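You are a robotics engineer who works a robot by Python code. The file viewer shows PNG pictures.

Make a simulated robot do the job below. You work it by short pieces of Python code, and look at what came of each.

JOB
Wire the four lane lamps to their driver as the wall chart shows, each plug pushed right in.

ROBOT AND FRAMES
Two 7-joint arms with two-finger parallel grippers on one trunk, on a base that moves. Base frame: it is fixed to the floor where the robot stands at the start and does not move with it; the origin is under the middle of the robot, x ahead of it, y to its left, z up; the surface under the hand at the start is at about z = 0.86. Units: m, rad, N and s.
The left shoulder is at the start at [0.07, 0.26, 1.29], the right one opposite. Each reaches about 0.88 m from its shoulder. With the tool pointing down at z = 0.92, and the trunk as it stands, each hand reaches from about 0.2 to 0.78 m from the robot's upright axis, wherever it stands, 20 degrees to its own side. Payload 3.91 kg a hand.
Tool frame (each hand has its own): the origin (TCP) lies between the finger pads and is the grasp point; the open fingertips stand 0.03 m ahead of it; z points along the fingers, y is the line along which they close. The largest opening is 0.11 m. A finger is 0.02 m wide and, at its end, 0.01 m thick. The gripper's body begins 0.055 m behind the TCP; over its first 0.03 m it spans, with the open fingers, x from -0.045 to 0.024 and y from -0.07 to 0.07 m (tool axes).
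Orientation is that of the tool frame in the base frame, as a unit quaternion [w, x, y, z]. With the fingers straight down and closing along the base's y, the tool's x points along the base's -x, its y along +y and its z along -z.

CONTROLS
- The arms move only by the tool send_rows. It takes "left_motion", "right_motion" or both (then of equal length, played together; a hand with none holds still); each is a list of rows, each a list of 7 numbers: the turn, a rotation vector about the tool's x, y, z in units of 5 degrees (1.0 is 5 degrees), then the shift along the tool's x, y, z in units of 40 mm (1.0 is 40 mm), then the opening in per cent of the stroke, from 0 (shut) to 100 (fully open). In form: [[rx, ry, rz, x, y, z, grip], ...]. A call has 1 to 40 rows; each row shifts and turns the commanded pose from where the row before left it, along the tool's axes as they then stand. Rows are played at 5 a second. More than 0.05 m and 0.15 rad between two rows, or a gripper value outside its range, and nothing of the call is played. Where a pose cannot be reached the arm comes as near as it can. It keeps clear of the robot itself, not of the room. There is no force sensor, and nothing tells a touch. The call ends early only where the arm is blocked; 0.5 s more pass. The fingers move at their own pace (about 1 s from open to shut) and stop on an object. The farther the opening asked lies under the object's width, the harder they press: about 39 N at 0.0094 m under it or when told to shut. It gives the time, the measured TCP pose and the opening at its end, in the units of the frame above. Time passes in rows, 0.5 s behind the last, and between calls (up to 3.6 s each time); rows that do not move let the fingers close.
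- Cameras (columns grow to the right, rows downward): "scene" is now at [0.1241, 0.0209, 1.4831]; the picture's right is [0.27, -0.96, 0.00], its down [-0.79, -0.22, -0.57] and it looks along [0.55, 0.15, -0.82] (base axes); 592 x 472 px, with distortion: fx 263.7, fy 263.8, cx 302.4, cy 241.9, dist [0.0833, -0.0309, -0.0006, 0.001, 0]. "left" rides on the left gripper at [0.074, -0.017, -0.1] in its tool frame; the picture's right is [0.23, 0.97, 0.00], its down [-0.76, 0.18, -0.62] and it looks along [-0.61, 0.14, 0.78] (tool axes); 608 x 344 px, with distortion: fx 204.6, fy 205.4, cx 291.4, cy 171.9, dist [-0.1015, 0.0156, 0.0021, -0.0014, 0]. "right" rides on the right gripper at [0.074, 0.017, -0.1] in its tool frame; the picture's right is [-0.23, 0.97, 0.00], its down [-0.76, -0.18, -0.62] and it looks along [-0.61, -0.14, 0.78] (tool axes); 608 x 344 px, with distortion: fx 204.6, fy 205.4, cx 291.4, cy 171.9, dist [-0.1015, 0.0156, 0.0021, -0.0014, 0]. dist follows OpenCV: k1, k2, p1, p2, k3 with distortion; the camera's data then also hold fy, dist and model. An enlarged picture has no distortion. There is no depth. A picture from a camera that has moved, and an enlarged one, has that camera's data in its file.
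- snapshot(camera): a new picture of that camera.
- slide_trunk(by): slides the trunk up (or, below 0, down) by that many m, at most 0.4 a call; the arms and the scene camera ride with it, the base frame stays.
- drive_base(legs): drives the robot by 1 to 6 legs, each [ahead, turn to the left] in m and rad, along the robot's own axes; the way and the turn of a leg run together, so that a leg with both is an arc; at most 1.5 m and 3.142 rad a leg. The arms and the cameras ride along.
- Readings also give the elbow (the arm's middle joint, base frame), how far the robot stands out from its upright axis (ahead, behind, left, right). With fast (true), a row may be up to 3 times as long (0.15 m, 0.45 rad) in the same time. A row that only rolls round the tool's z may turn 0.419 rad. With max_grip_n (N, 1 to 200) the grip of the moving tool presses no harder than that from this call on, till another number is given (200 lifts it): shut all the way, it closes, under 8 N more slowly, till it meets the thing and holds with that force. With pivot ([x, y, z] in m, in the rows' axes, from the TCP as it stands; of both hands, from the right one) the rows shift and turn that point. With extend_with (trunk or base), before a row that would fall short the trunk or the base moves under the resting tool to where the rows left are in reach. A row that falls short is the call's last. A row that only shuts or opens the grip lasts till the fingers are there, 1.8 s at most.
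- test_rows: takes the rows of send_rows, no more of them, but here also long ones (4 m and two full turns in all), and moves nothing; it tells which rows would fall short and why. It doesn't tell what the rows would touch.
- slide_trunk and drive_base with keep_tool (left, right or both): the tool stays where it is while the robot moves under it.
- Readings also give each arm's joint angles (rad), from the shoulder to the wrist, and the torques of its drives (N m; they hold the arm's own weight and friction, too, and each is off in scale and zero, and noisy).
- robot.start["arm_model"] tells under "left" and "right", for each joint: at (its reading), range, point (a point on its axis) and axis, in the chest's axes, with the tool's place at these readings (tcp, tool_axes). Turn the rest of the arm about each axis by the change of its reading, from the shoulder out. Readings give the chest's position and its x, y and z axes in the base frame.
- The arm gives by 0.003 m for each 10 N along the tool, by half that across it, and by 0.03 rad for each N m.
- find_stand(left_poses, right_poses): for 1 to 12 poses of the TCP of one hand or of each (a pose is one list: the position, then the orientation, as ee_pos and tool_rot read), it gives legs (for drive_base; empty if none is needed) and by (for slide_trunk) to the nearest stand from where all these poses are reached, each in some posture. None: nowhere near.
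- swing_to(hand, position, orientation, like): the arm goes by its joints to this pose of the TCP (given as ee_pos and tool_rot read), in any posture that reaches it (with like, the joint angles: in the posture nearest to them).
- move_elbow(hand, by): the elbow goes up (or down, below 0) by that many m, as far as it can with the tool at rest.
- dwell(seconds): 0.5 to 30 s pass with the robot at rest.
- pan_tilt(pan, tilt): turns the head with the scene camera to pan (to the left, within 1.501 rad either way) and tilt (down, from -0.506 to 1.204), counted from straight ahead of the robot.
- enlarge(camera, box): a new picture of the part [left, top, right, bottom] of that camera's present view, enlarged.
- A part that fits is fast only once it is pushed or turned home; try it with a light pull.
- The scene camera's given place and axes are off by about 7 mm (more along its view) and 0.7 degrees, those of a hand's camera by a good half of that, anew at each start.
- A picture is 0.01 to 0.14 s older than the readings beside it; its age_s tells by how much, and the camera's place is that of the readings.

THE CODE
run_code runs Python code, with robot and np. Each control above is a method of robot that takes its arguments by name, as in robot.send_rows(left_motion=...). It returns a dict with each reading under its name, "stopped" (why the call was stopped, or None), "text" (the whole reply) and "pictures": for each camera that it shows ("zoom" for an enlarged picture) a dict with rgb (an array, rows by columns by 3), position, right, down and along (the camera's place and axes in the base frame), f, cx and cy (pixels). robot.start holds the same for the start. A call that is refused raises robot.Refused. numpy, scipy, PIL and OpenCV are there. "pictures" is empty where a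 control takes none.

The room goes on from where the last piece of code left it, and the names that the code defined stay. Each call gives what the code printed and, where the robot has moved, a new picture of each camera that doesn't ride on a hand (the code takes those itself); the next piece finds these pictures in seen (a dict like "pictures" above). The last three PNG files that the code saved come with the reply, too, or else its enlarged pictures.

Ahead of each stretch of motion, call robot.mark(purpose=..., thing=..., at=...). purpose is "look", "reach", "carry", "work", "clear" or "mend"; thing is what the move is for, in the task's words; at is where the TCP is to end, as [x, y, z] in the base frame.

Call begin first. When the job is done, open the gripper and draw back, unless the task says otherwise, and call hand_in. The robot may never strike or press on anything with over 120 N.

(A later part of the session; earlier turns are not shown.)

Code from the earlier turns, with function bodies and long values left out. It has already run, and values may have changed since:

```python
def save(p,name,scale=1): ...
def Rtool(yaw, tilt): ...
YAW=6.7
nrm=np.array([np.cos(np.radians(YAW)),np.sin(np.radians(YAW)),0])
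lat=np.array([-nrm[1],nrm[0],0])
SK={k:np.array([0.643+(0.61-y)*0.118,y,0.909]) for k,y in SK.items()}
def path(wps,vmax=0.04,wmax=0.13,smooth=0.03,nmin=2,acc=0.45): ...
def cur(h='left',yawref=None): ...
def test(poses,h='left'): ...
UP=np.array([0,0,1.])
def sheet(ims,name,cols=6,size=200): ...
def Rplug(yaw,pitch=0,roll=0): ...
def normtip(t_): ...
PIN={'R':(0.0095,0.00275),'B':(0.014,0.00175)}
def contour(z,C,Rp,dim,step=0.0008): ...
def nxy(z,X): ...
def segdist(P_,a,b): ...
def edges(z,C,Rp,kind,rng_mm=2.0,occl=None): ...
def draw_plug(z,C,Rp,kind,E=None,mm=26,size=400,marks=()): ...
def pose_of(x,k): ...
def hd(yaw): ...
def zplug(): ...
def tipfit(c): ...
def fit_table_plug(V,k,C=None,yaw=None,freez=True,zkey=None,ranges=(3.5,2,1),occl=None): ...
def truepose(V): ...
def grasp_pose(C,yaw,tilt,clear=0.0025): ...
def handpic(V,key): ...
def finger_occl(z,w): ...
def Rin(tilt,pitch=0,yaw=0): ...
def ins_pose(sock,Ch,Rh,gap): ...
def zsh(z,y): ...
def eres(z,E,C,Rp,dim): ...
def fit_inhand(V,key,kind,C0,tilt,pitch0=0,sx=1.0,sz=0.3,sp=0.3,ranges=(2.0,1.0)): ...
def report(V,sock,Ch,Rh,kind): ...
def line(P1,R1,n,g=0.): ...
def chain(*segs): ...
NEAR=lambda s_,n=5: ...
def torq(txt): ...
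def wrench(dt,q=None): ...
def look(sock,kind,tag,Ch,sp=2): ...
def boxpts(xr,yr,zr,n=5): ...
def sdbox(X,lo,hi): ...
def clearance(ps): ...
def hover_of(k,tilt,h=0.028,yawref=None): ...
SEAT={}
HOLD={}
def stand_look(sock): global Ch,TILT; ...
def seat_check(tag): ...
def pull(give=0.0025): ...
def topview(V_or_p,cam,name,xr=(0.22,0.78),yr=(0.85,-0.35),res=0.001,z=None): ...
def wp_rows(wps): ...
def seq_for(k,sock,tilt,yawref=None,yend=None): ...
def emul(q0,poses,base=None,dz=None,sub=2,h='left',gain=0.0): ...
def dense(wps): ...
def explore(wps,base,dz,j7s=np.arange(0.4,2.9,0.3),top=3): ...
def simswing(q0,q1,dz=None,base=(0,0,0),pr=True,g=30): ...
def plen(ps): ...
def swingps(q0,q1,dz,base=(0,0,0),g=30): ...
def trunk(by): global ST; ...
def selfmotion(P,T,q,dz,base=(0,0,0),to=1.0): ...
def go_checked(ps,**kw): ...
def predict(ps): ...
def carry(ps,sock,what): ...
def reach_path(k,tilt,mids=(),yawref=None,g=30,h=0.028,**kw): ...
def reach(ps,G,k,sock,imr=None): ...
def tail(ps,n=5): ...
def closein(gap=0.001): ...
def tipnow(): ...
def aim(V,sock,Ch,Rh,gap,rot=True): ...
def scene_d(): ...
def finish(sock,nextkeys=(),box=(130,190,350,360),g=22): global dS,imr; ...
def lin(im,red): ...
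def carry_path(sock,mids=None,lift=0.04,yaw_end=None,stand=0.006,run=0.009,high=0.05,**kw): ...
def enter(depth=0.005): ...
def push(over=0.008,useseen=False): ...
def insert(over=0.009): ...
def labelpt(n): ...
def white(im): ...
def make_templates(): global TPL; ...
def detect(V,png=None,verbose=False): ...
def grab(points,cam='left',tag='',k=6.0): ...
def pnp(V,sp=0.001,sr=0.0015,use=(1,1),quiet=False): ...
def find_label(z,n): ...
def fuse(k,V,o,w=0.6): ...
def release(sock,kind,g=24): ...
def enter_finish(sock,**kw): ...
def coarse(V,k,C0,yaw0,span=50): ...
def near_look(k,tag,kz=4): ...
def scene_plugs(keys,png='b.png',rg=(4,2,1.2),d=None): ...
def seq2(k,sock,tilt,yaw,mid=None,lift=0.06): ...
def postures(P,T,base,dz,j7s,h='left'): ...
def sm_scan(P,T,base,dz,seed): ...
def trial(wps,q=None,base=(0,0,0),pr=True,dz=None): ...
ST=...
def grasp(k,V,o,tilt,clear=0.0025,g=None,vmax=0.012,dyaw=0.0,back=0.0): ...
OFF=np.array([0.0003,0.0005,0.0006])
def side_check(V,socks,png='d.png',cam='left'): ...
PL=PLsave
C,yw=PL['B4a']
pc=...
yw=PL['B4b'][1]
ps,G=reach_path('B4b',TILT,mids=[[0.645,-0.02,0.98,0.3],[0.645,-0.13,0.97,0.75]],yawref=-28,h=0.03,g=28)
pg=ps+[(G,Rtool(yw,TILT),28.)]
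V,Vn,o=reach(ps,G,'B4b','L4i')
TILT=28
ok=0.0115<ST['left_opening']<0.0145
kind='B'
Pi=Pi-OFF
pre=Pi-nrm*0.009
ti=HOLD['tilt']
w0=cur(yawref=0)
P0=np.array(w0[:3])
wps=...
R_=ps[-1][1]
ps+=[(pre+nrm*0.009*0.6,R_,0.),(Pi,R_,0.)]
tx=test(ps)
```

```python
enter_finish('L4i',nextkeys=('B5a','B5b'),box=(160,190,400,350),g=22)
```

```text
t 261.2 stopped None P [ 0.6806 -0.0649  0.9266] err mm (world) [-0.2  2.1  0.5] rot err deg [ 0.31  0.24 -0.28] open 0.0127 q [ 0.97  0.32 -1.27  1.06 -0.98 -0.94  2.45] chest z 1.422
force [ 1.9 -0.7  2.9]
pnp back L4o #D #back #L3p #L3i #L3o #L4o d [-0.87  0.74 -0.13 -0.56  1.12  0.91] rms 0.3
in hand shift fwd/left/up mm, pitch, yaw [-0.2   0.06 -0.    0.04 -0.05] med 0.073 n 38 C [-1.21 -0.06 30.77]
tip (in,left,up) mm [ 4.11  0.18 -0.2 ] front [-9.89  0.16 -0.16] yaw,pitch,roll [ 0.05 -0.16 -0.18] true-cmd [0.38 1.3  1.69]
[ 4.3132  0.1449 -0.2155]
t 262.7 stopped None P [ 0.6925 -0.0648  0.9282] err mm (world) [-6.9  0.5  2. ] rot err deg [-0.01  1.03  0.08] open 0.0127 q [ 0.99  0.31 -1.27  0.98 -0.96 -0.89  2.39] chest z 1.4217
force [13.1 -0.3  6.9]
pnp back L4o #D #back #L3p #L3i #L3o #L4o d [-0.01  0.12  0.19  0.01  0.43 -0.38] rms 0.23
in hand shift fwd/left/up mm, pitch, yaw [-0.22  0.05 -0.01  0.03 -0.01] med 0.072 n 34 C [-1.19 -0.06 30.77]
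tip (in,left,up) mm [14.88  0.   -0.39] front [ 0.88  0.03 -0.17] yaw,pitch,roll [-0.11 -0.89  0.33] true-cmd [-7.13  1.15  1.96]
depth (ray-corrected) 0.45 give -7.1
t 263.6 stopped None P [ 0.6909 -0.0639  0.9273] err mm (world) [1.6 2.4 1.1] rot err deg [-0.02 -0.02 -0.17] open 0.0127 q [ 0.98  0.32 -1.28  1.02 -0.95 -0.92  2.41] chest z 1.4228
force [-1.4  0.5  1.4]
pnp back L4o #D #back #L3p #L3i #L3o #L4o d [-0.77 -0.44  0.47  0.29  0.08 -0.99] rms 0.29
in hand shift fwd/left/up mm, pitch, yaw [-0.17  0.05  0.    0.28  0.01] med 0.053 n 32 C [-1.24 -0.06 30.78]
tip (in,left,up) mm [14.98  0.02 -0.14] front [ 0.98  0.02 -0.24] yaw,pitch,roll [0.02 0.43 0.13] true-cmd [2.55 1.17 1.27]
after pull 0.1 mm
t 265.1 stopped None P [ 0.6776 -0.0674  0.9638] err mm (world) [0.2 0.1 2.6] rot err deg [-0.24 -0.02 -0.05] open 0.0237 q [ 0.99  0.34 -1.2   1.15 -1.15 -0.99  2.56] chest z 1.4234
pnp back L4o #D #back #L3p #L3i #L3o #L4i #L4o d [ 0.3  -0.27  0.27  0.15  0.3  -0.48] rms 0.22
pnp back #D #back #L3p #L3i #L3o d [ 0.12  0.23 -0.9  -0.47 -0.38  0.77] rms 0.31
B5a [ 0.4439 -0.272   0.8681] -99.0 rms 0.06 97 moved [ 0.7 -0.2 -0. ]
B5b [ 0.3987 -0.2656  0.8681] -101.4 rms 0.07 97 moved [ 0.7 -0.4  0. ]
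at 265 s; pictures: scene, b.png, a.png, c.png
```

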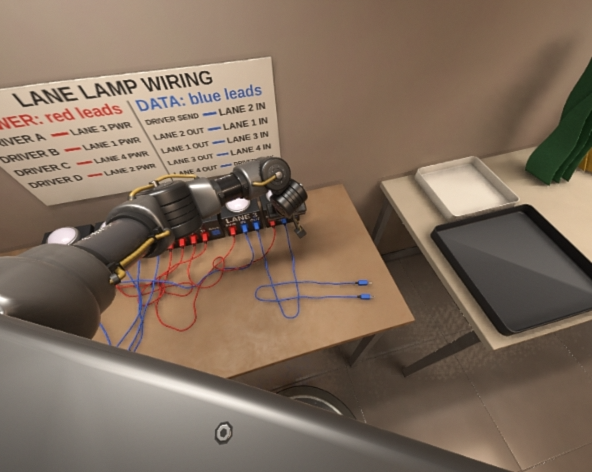

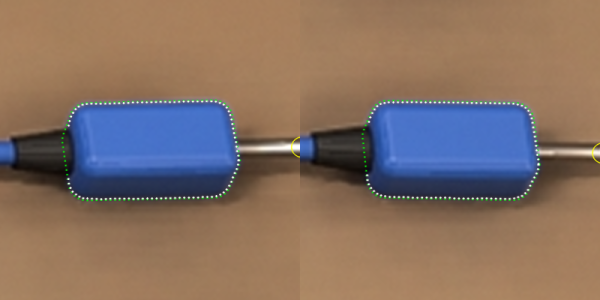

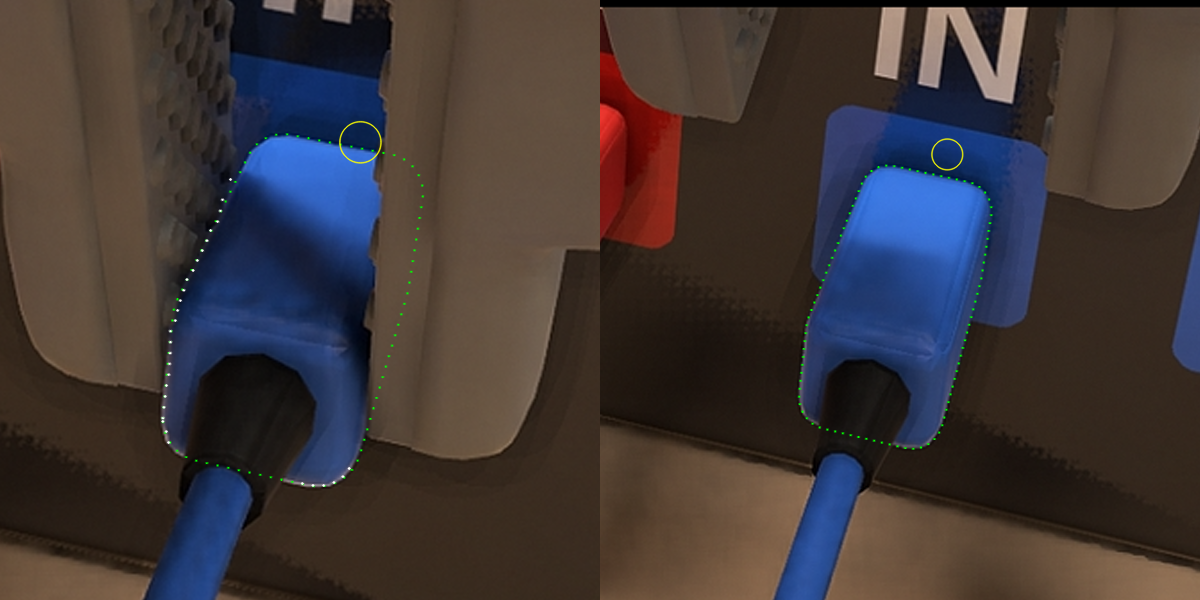

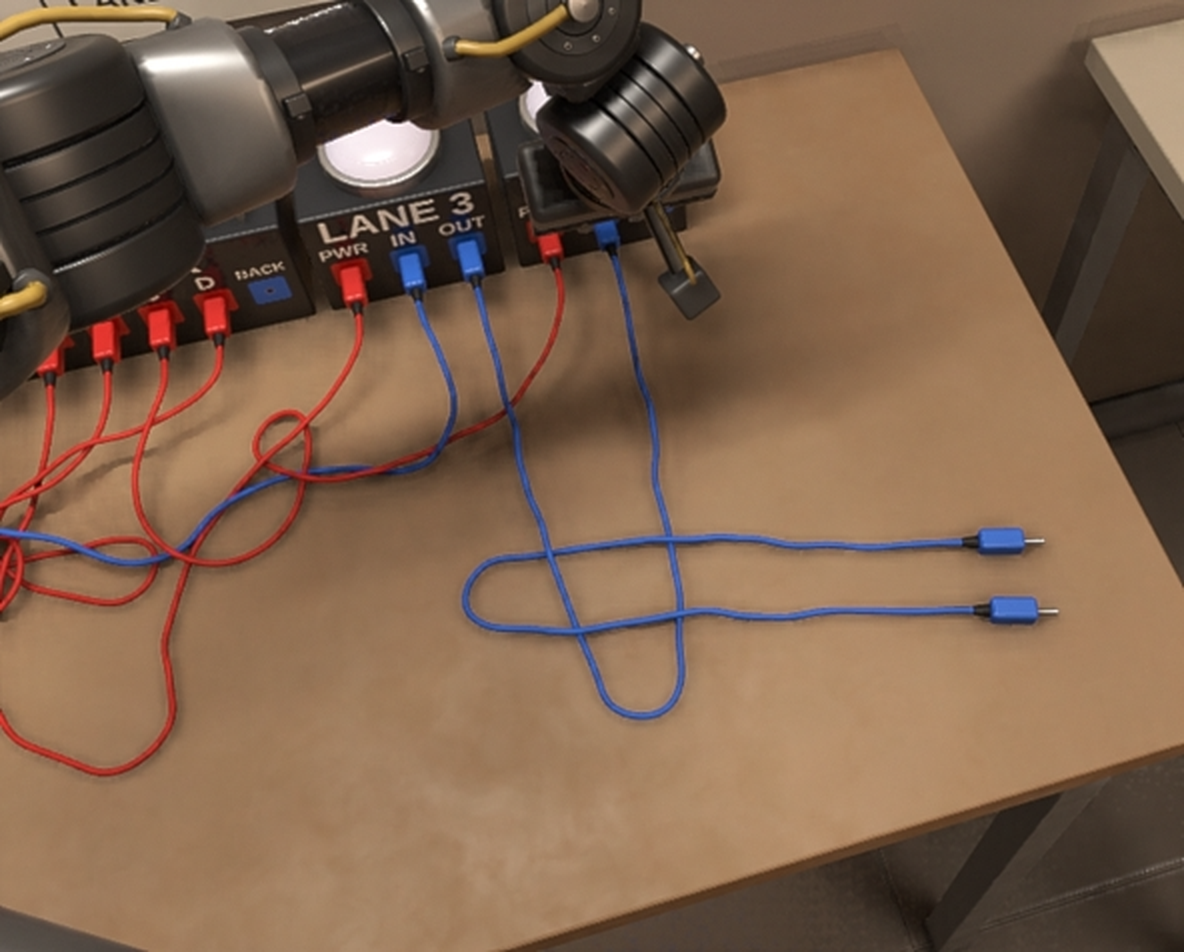

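```python
save(robot.enlarge(camera='scene',box=[245,268,315,322])['pictures']['zoom'],'c.png',1.5)
TILT=20
ps,G=reach_path('B5a',TILT,mids=[[0.63,-0.10,0.985,0.2],[0.51,-0.21,0.975,0.7]],yawref=-99,h=0.03,g=28); tail(ps,8); tx=test(ps); print(len(ps),clearance(ps),tx); predict(ps)
yw=PL['B5a'][1];pg=ps+[(G,Rtool(yw,TILT),28.)];print(test(pg));predict(pg)
C=PL['B5a'][0];Ch_=Rtool(yw,TILT).T@(C-G)
Pi,Ri=ins_pose('L4o',Ch_,Rin(TILT),PIN['B'][0]+0.006);pre=Pi-nrm*0.009
pc=path([[*G,yw,TILT,0],[*(G+UP*0.04),yw+4,TILT,0],[0.56,-0.18,0.955,-40,TILT,0],[*(pre-nrm*0.018+UP*0.025-lat*0.006),YAW-5,TILT,0],[*pre,YAW,TILT,0],[*(Pi+nrm*0.028),YAW,TILT,0]])
print(len(pg+pc));predict(pg+pc);print(test(pg+pc))
```

```text
Traceback (most recent call last):
  File "code119", line 1, in <module>
    save(robot.enlarge(camera='scene',box=[245,268,315,322])['pictures']['zoom'],'c.png',1.5)
    ~~~~^^^^^^^^^^^^^^^^^^^^^^^^^^^^^^^^^^^^^^^^^^^^^^^^^^^^^^^^^^^^^^^^^^^^^^^^^^^^^^^^^^^^^
  File "code1", line 6, in save
    if scale!=1: im=im.resize((im.width*scale,im.height*scale),Image.LANCZOS)
                    ~~~~~~~~~^^^^^^^^^^^^^^^^^^^^^^^^^^^^^^^^^^^^^^^^^^^^^^^^
TypeError: 'float' object cannot be interpreted as an integer
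at 265 s; pictures: 2158_zoom.png
```

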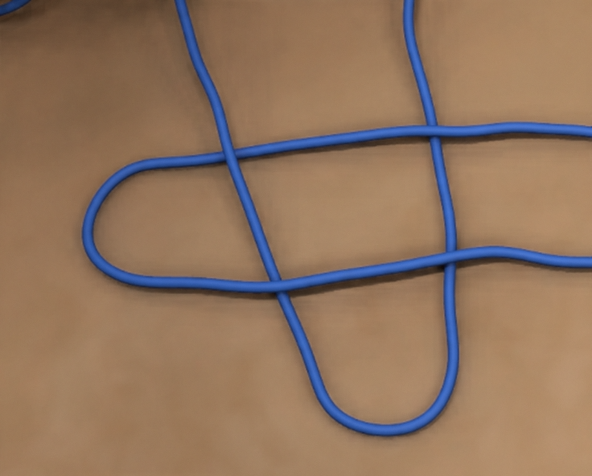

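```python
TILT=20
ps,G=reach_path('B5a',TILT,mids=[[0.63,-0.10,0.985,0.2],[0.51,-0.21,0.975,0.7]],yawref=-99,h=0.03,g=28); tail(ps,8); tx=test(ps); print(len(ps),clearance(ps),tx); predict(ps)
yw=PL['B5a'][1];pg=ps+[(G,Rtool(yw,TILT),28.)];print(test(pg));predict(pg)
C=PL['B5a'][0];Ch_=Rtool(yw,TILT).T@(C-G)
Pi,Ri=ins_pose('L4o',Ch_,Rin(TILT),PIN['B'][0]+0.006);pre=Pi-nrm*0.009
pc=path([[*G,yw,TILT,0],[*(G+UP*0.04),yw+4,TILT,0],[0.56,-0.18,0.955,-40,TILT,0],[*(pre-nrm*0.018+UP*0.025-lat*0.006),YAW-5,TILT,0],[*pre,YAW,TILT,0],[*(Pi+nrm*0.028),YAW,TILT,0]])
print(len(pg+pc));predict(pg+pc);print(test(pg+pc))
```

```text
[(121, 74, 56, -46), (102, 60, 55, -53), (84, 47, 53, -61), (65, 34, 51, -68), (47, 26, 42, -76), (28, 18, 33, -83), (10, 11, 24, -90), (1, 4, 10, -96)]
16 clear mm: body 64 fingers 26 body-table 105 every row is in reach
emul err 0.0002 marg 0.17 j5 smin 0.099 elbow z 1.22 end [ 1.01  0.09 -1.52  1.2  -0.98 -0.4   1.16]
every row is in reach
emul err 0.0002 marg 0.17 j5 smin 0.099 elbow z 1.21 end [ 0.98  0.04 -1.55  1.07 -0.91 -0.37  1.08]
35
emul err 0.0002 marg 0.17 j5 smin 0.060 elbow z 1.21 end [ 1.04  0.14 -1.15  0.62 -0.94 -0.78  2.18]
every row is in reach
at 265 s; pictures: scene
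```

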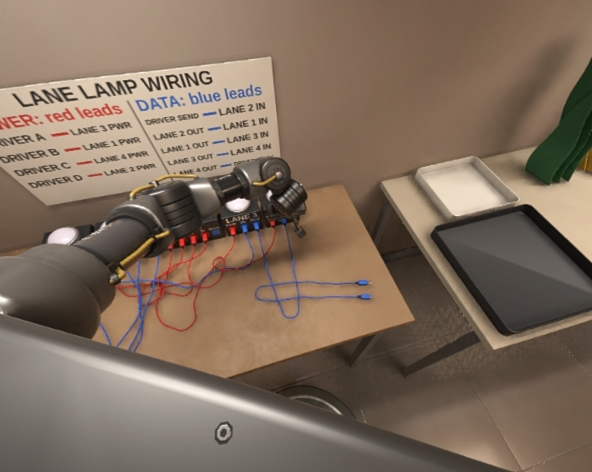

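```python
TILT=25
ps,G=reach_path('B5a',TILT,mids=[[0.63,-0.10,0.985,0.2],[0.51,-0.21,0.975,0.7]],yawref=-99,h=0.03,g=28); tx=test(ps); print(len(ps),clearance(ps),tx); predict(ps)
assert tx.startswith('every')
V,Vn,o=reach(ps,G,'B5a','L4o')
```

```text
16 clear mm: body 65 fingers 26 body-table 95 every row is in reach
emul err 0.0000 marg 0.25 j5 smin 0.098 elbow z 1.22 end [ 1.01  0.15 -1.57  1.28 -0.85 -0.36  1.15]
t 268.7 stopped None P [ 0.4501 -0.2467  0.9252] err mm (world) [ 2.  -1.   3.5] rot err deg [-0.12 -0.13 -0.1 ] open 0.031 q [ 1.01  0.16 -1.56  1.29 -0.87 -0.36  1.15] chest z 1.4221
B5a free z [ 0.4436 -0.2738  0.8669] dz mm -1.27 -99.02 rms 0.063 85 moved [-0.3 -1.8 -1.3] -0.0
true-cmd [ 1.31 -0.08  4.05]
at 269 s; pictures: scene, a.png, l.png
```

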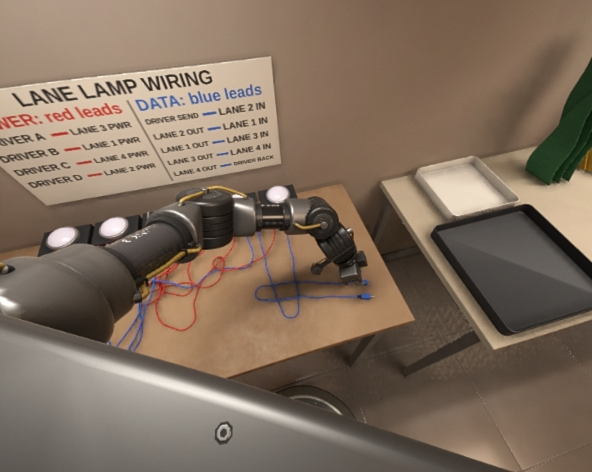

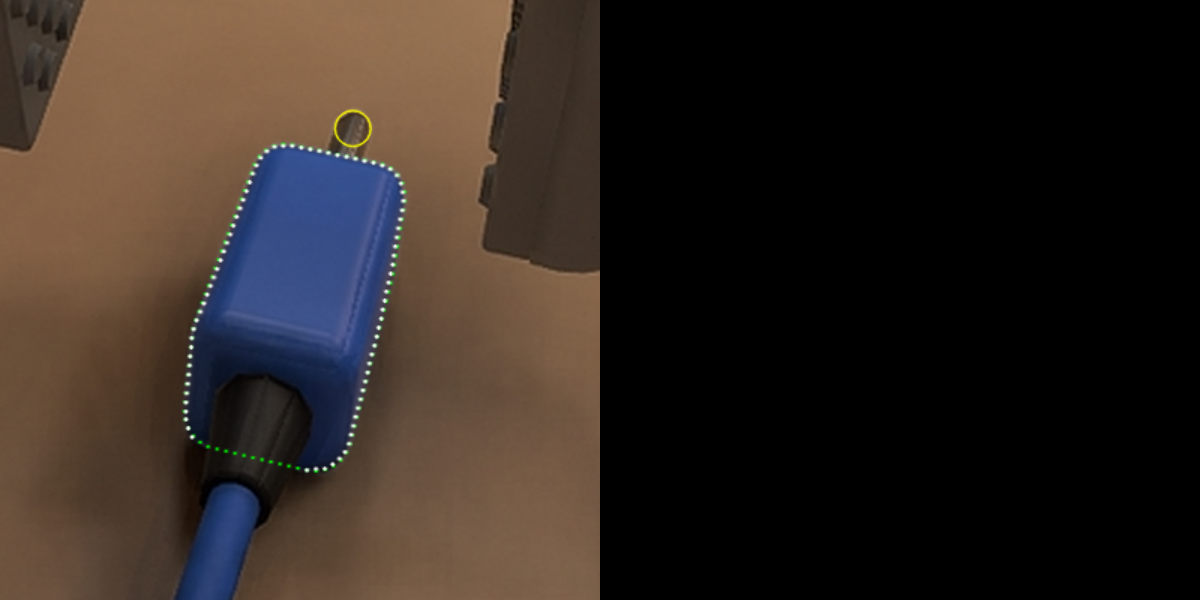

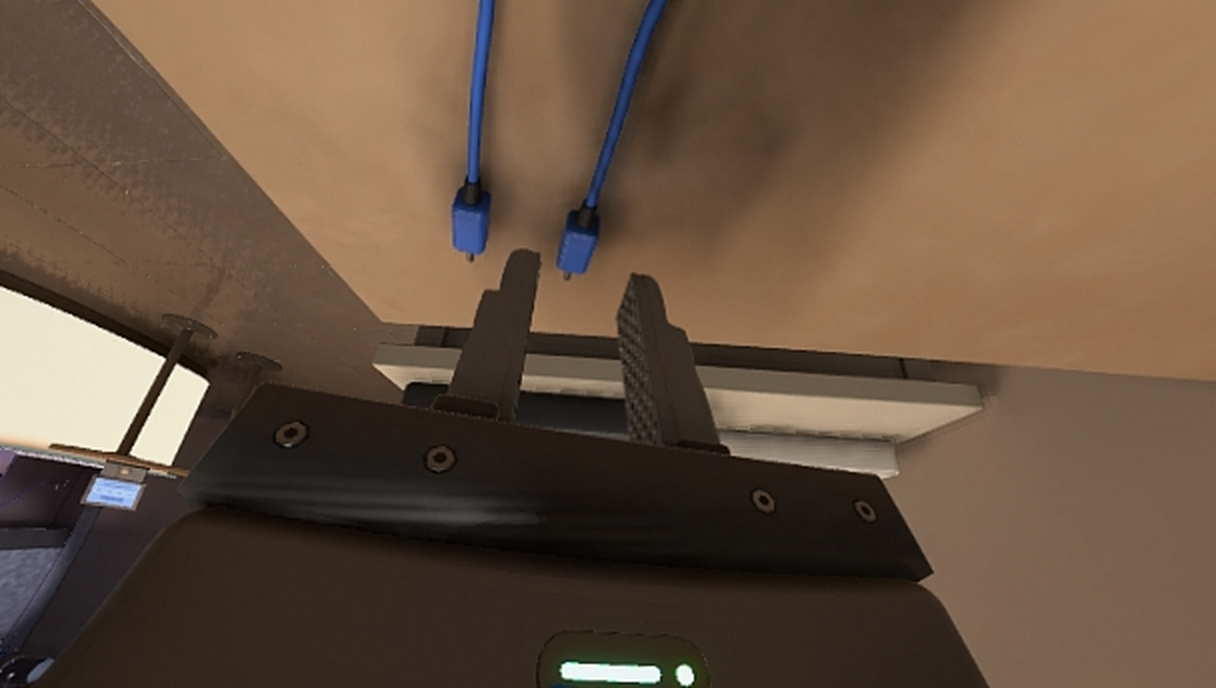

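```python
TILT=25
im=grasp('B5a',V,fuse('B5a',V,o,0.7),TILT,clear=0.0033); ok=0.0115<ST['left_opening']<0.0145
print(ok, ST['left_opening'])
kind='B';Pi,Ri=ins_pose('L4o',HOLD['Ch'],Rin(HOLD['tilt']),PIN[kind][0]+0.006);Pi=Pi-OFF;pre=Pi-nrm*0.009;ti=HOLD['tilt'];w0=cur(yawref=-99)
P0=np.array(w0[:3])
wps=[w0,[*(P0+UP*0.04),w0[3]+4,ti,0],[0.56,-0.185,0.955,-42,ti,0],[*(pre-nrm*0.022+UP*0.018-lat*0.012),YAW-7,ti,0],[*(pre-nrm*0.005+UP*0.004-lat*0.001),YAW-0.5,ti,0],[*pre,YAW,ti,0]]
ps=path(wps,smooth=0.03);R_=ps[-1][1];ps+=[(pre+nrm*0.009*0.6,R_,0.),(Pi,R_,0.)]
tail(ps,8);tx=test(ps);print(len(ps),clearance(ps),tx);predict(ps)
assert ok and tx.startswith('every'); carry(ps,'L4o','blue'); print(tipnow()*1e3)
```

```text
range seen-plane mm 1.97
t 270.8 stopped None P [ 0.4453 -0.2578  0.894 ] err mm (world) [0.8 1.  3.1] rot err deg [ 0.04 -0.15  0.08] open 0.013 q [ 0.97  0.09 -1.58  1.14 -0.8  -0.33  1.06] chest z 1.4221
C0 [-1.48  0.27 30.46]
in hand shift fwd/left/up mm, pitch, yaw [0.89 0.02 0.48 0.05 0.01] med 0.058 n 44 C [-2.49  0.02 30.41]
True 0.013
[(-96, -50, 25, -30), (-80, -41, 23, -23), (-64, -31, 22, -16), (-48, -22, 20, -9), (-32, -12, 17, -2), (-17, -4, 6, 4), (-9, 0, 0, 6), (-4, 0, 0, 6)]
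19 clear mm: body 41 fingers 28 body-table 78 every row is in reach
emul err 0.0001 marg 0.39 j5 smin 0.089 elbow z 1.21 end [ 0.95  0.2  -1.14  0.9  -0.96 -0.98  2.31]
t 275.0 stopped None P [ 0.6753 -0.1062  0.9279] err mm (world) [0.2 1.1 0.7] rot err deg [0.01 0.13 0.07] open 0.013 q [ 0.96  0.21 -1.15  0.91 -0.98 -0.97  2.33] chest z 1.42
pnp back #back #L3p #L3i #L3o #L4p d [-0.33  0.47  0.12 -0.2  -0.22  0.48] rms 0.12
in hand shift fwd/left/up mm, pitch, yaw [-0.26  0.06  0.    0.09  0.  ] med 0.077 n 36 C [-2.26  0.08 30.3 ]
tip (in,left,up) mm [-6.28  0.51  1.42] front [-20.28   0.54   1.41] yaw,pitch,roll [-0.1   0.06  0.08] true-cmd [0.35 0.96 2.  ]
[-6.0169  0.4447  1.3709]
at 275 s; pictures: scene, a.png, l.png
```

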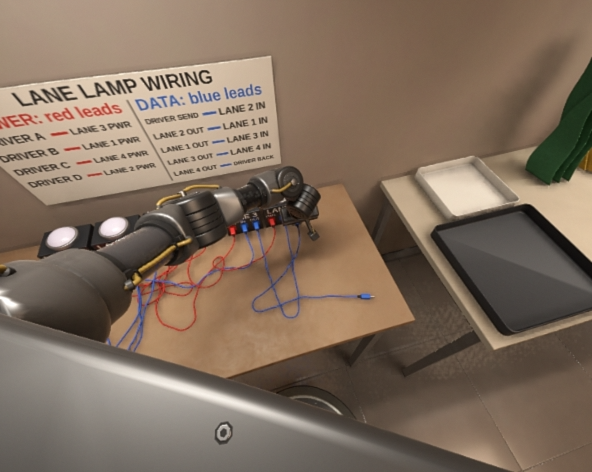

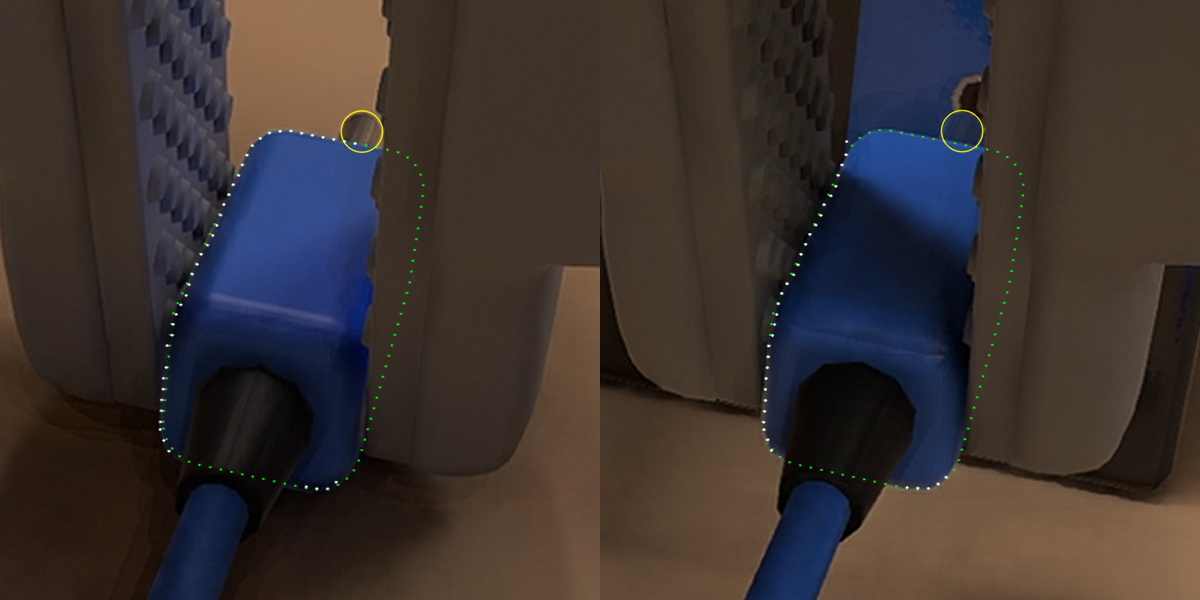

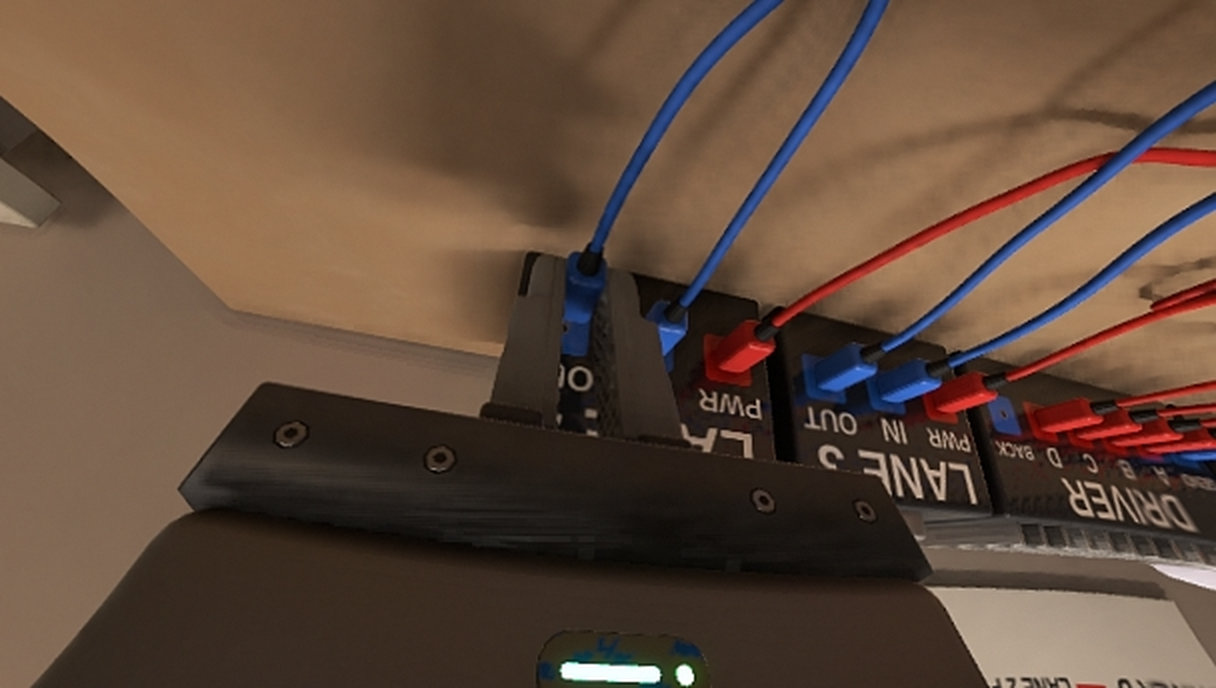

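```python
enter_finish('L4o',nextkeys=('B5b',),box=(160,190,400,350),g=22)
```

```text
t 276.2 stopped None P [ 0.6861 -0.1047  0.9262] err mm (world) [-0.   1.9  0.3] rot err deg [0.01 0.4  0.27] open 0.013 q [ 0.97  0.2  -1.15  0.85 -0.94 -0.94  2.28] chest z 1.42
force [ 2.3 -0.9  1. ]
pnp back #back #L3p #L3i #L3o #L4p d [-1.13  0.07 -0.48 -0.16  0.48  0.15] rms 0.13
in hand shift fwd/left/up mm, pitch, yaw [-0.25  0.02 -0.    0.22 -0.01] med 0.07 n 35 C [-2.27  0.04 30.31]
tip (in,left,up) mm [ 3.92 -0.12 -0.59] front [-10.08  -0.08  -0.57] yaw,pitch,roll [-0.15 -0.09  0.1 ] true-cmd [-0.35  0.82  1.38]
[ 4.1661 -0.1398 -0.7   ]
t 277.8 stopped None P [ 0.6973 -0.1048  0.9271] err mm (world) [-7.5 -0.2  0.7] rot err deg [-0.09  1.17  0.16] open 0.013 q [ 0.99  0.18 -1.15  0.76 -0.91 -0.88  2.22] chest z 1.4224
force [15.2 -1.   5.6]
pnp back #back #L3p #L3i #L3o #L4p d [-0.07 -0.09  0.28 -0.   -0.09  0.24] rms 0.13
in hand shift fwd/left/up mm, pitch, yaw [-0.3   0.06  0.01  0.   -0.  ] med 0.067 n 34 C [-2.23  0.07 30.27]
tip (in,left,up) mm [15.26 -0.11 -0.88] front [ 1.26 -0.12 -0.65] yaw,pitch,roll [ 0.06 -0.94  0.  ] true-cmd [-7.4   0.6   1.19]
depth (ray-corrected) -0.13 give -7.4
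t 278.6 stopped None P [ 0.6969 -0.1048  0.9267] err mm (world) [2.5 0.9 0.3] rot err deg [ 0.15  0.35 -0.02] open 0.013 q [ 0.98  0.19 -1.15  0.81 -0.91 -0.91  2.24] chest z 1.4234
force [2.  2.2 4.2]
pnp back #back #L3p #L3i #L3o #L4p d [ 0.09 -0.02 -0.21  0.02  0.5  -0.09] rms 0.16
in hand shift fwd/left/up mm, pitch, yaw [-0.33  0.05 -0.01 -0.   -0.  ] med 0.063 n 34 C [-2.19  0.07 30.28]
tip (in,left,up) mm [14.83 -0.42 -0.58] front [ 0.83 -0.45 -0.52] yaw,pitch,roll [ 0.13 -0.22 -0.28] true-cmd [2.25 0.38 0.96]
after pull -0.43 mm
NOT RELEASED
at 279 s; pictures: scene, a.png
```

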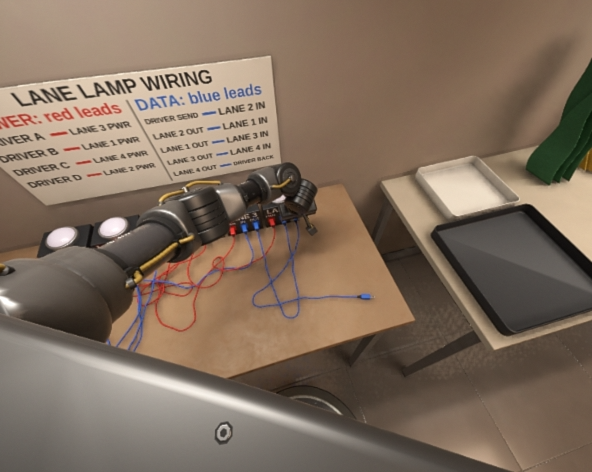

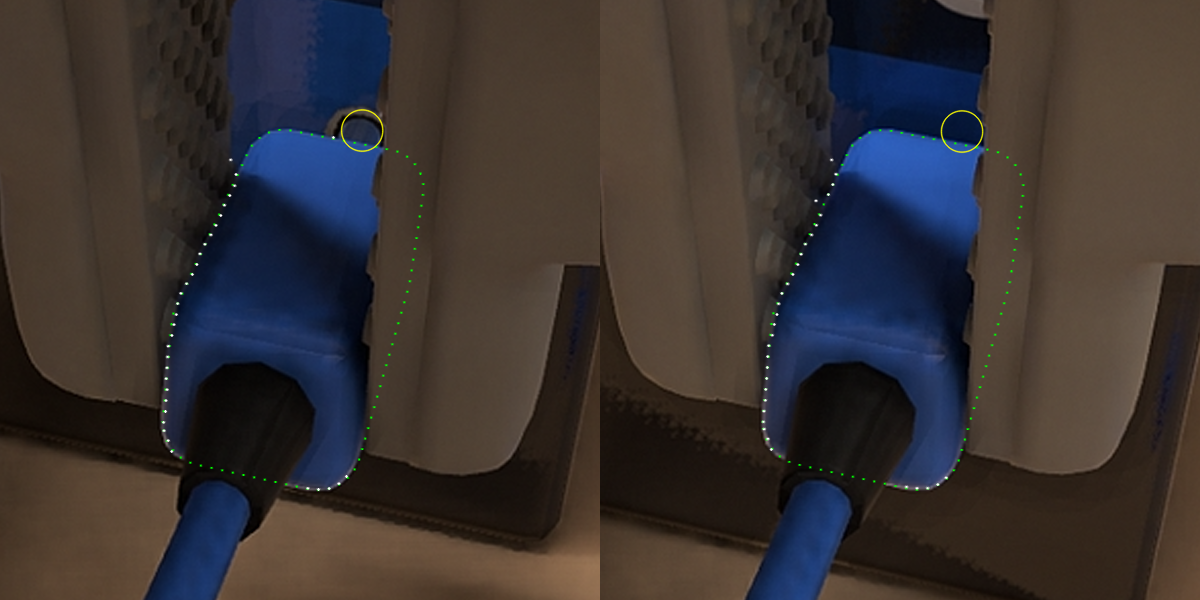

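```python
imr=release('L4o','B',22);dS=scene_d();scene_plugs(['B5b'],d=dS)
z,Pt,Rt=SEAT['L4i'];im_i=np.ascontiguousarray(draw_plug(z,SK['L4i']-nrm*0.0137,Rplug(YAW),'B',None,mm=30,size=600))
sheet([im_i,imr],'a.png',2,600);save(robot.enlarge(camera='scene',box=[160,190,400,350])['pictures']['zoom'],'c.png',2)
```

```text
t 280.2 stopped None P [ 0.6841 -0.1051  0.9644] err mm (world) [1.6 1.8 3. ] rot err deg [ 0.47 -0.11 -0.24] open 0.024 q [ 0.99  0.23 -1.09  0.96 -1.09 -1.    2.39] chest z 1.422
pnp back #back #L3p #L3i #L3o #L4p d [-1.1  -0.25  0.53  0.02 -0.65  0.36] rms 0.11
pnp #L3p #L3i #L3o #L4p d [-0.09  0.29 -0.37 -0.36 -0.21  0.68] rms 0.24
B5b [ 0.3988 -0.2655  0.8681] -101.1 rms 0.06 96 moved [ 0.1  0.1 -0. ]
at 280 s; pictures: scene, b.png, a.png, c.png
```

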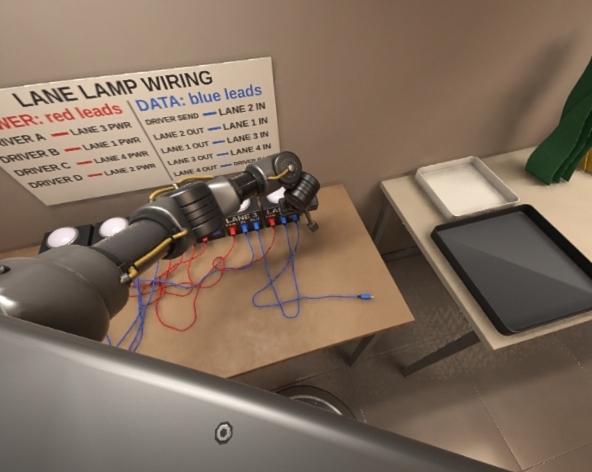

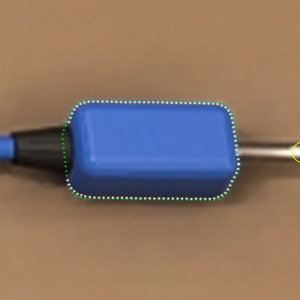

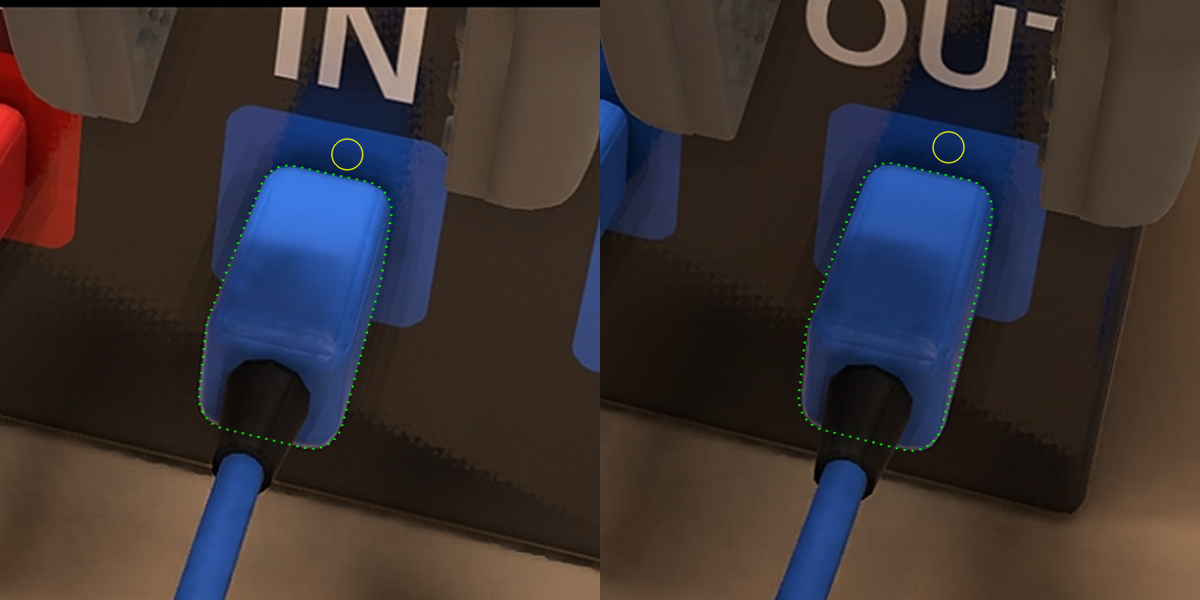

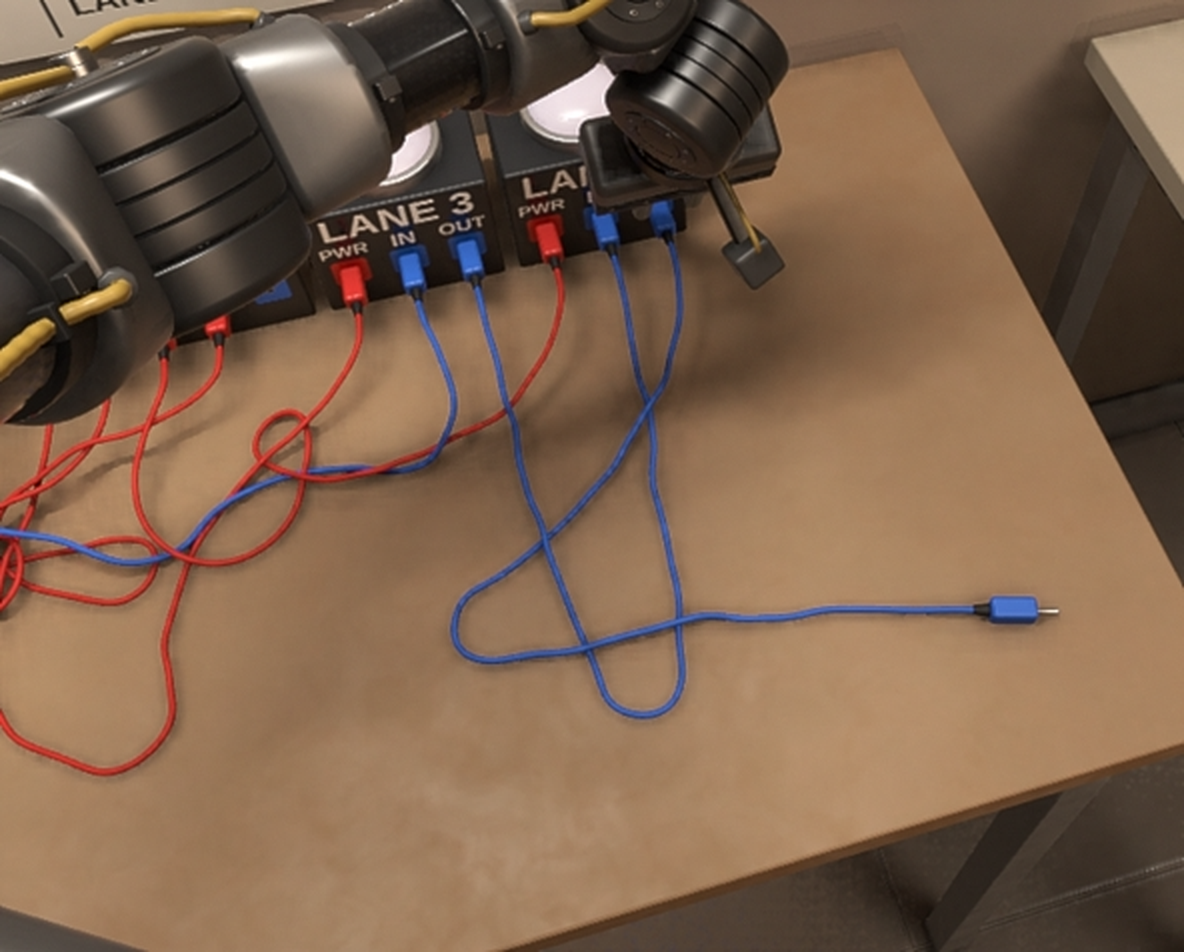

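```python
TILT=22
ps,G=reach_path('B5b',TILT,mids=[[0.63,-0.125,0.985,0.2],[0.48,-0.21,0.975,0.7]],yawref=-101,h=0.03,g=28); tx=test(ps); print(len(ps),clearance(ps),tx); predict(ps)
assert tx.startswith('every')
V,Vn,o=reach(ps,G,'B5b','back')
```

```text
17 clear mm: body 60 fingers 26 body-table 103 every row is in reach
emul err 0.0000 marg 0.18 j5 smin 0.093 elbow z 1.19 end [ 0.92  0.12 -1.43  1.36 -1.02 -0.53  1.15]
t 284.1 stopped None P [ 0.4054 -0.2409  0.9251] err mm (world) [2.  1.3 2.6] rot err deg [-0.06 -0.28 -0.11] open 0.0304 q [ 0.92  0.13 -1.42  1.37 -1.02 -0.53  1.15] chest z 1.4215
B5b free z [ 0.3985 -0.2675  0.8666] dz mm -1.58 -100.89 rms 0.078 87 moved [-0.4 -2.  -1.6] 0.2
true-cmd [1.83 0.94 3.08]
at 284 s; pictures: scene, a.png, l.png
```

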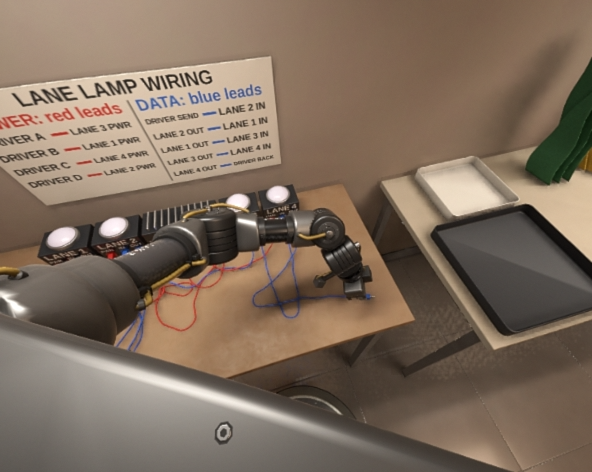

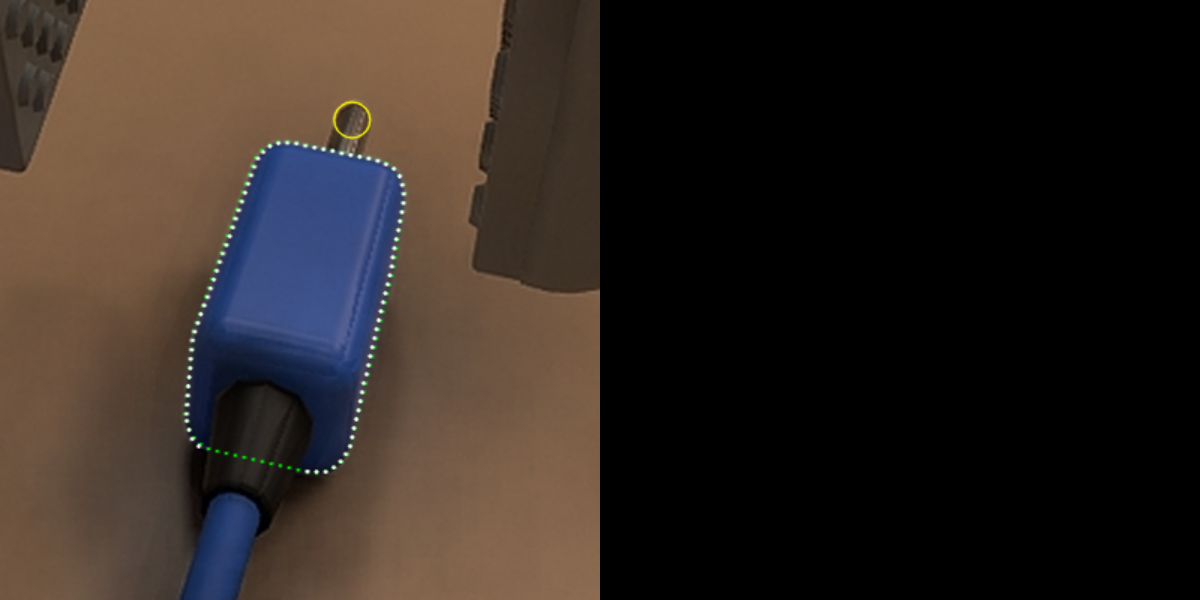

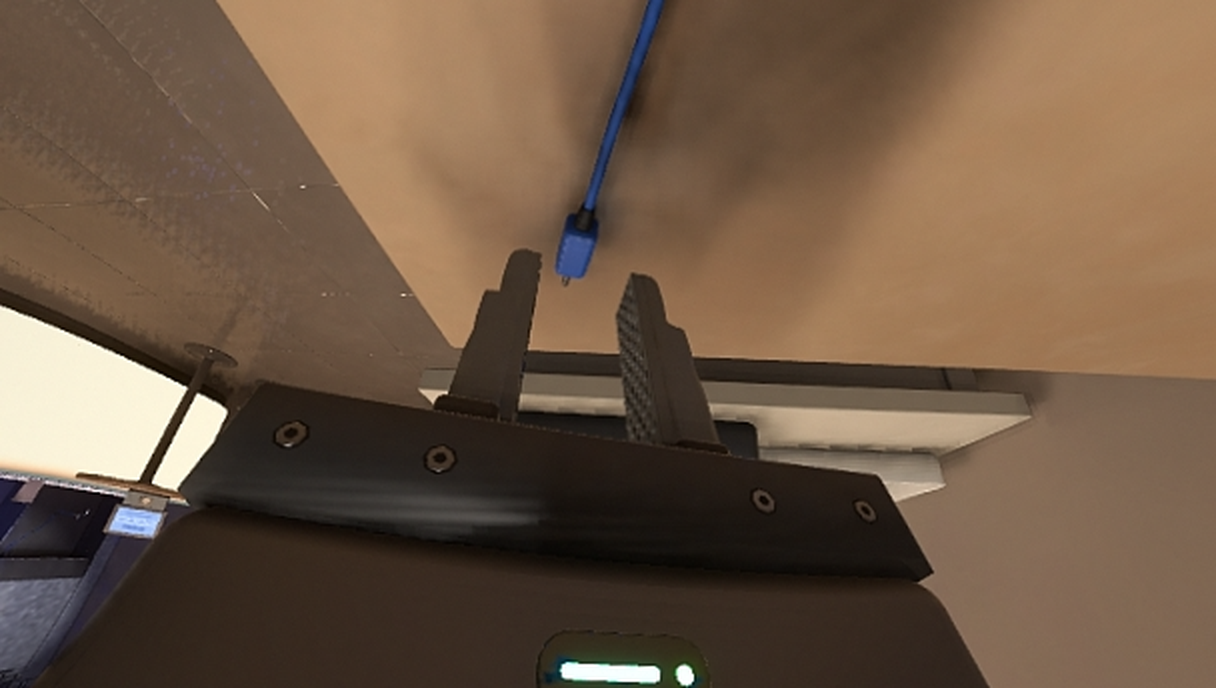

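```python
TILT=22
im=grasp('B5b',V,fuse('B5b',V,o,0.7),TILT,clear=0.003); ok=0.0115<ST['left_opening']<0.0145
print(ok, ST['left_opening'])
kind='B';Pi,Ri=ins_pose('back',HOLD['Ch'],Rin(HOLD['tilt']),PIN[kind][0]+0.006);Pi=Pi-OFF;pre=Pi-nrm*0.009;ti=HOLD['tilt'];w0=cur(yawref=-101)
P0=np.array(w0[:3])
wps=[w0,[*(P0+UP*0.05),w0[3]+4,ti,0],[0.53,-0.14,0.985,-58,ti,0],[0.605,0.03,0.99,-22,ti,0],[*(pre-nrm*0.018+UP*0.042-lat*0.012),YAW-6,ti,0],[*(pre-nrm*0.005+UP*0.008),YAW-0.5,ti,0],[*pre,YAW,ti,0]]
ps=path(wps,smooth=0.03);R_=ps[-1][1];ps+=[(pre+nrm*0.009*0.6,R_,0.),(Pi,R_,0.)]
tail(ps,8);tx=test(ps);print(len(ps),clearance(ps),tx);predict(ps)
sheet([im],'a.png',1,600)
```

```text
range seen-plane mm 2.34
t 286.6 stopped None P [ 0.3999 -0.2541  0.8947] err mm (world) [0.8 0.8 3.1] rot err deg [-0.11 -0.35 -0.  ] open 0.013 q [ 0.88  0.08 -1.45  1.24 -0.92 -0.51  1.05] chest z 1.4215
C0 [-1.12  0.34 29.81]
in hand shift fwd/left/up mm, pitch, yaw [ 0.57  0.05  0.26 -0.   -0.06] med 0.085 n 47 C [-1.75  0.05 29.78]
True 0.013
[(-72, -150, 62, -27), (-56, -117, 60, -20), (-46, -81, 54, -13), (-36, -44, 48, -6), (-25, -13, 36, 0), (-15, -2, 12, 4), (-9, 0, 0, 6), (-4, 0, 0, 6)]
20 clear mm: body 39 fingers 27 body-table 85 every row is in reach
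emul err 0.0001 marg 0.14 j5 smin 0.083 elbow z 1.19 end [ 0.69  0.86 -1.03  1.55 -1.06 -0.83  2.4 ]
at 287 s; pictures: scene, a.png
```

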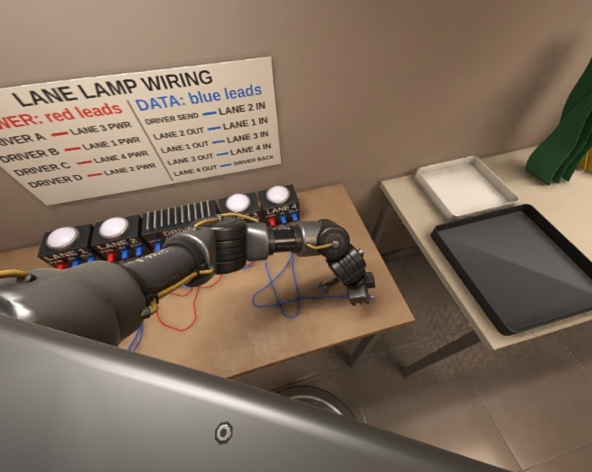

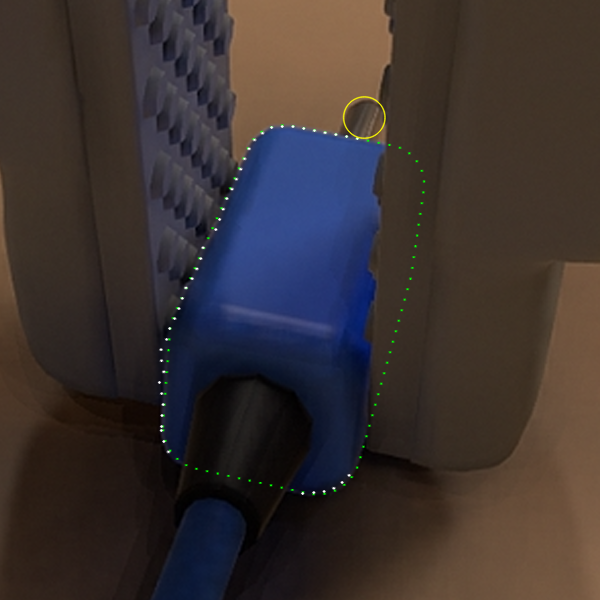

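```python
carry(ps,'back','blue'); print(tipnow()*1e3)
```

```text
t 291.3 stopped None P [0.6495 0.1614 0.9308] err mm (world) [-0.5 -0.2  3.2] rot err deg [ 0.02 -0.27 -0.37] open 0.013 q [ 0.74  0.88 -1.12  1.56 -1.03 -0.8   2.43] chest z 1.4241
pnp #L2o #send #A #B #C #L3p #L3i #L3o #L4p d [ 0.53 -0.4   1.21  0.36 -0.43 -0.41] rms 0.14
in hand shift fwd/left/up mm, pitch, yaw [-0.17  0.01 -0.03 -0.51 -0.03] med 0.044 n 39 C [-1.58  0.06 29.74]
tip (in,left,up) mm [-6.81  0.69  1.77] front [-20.81   0.64   1.84] yaw,pitch,roll [ 0.19 -0.27 -0.18] true-cmd [-0.4   1.09  2.48]
[-6.6375  0.6956  2.0454]
at 291 s; pictures: scene, a.png, l.png
```

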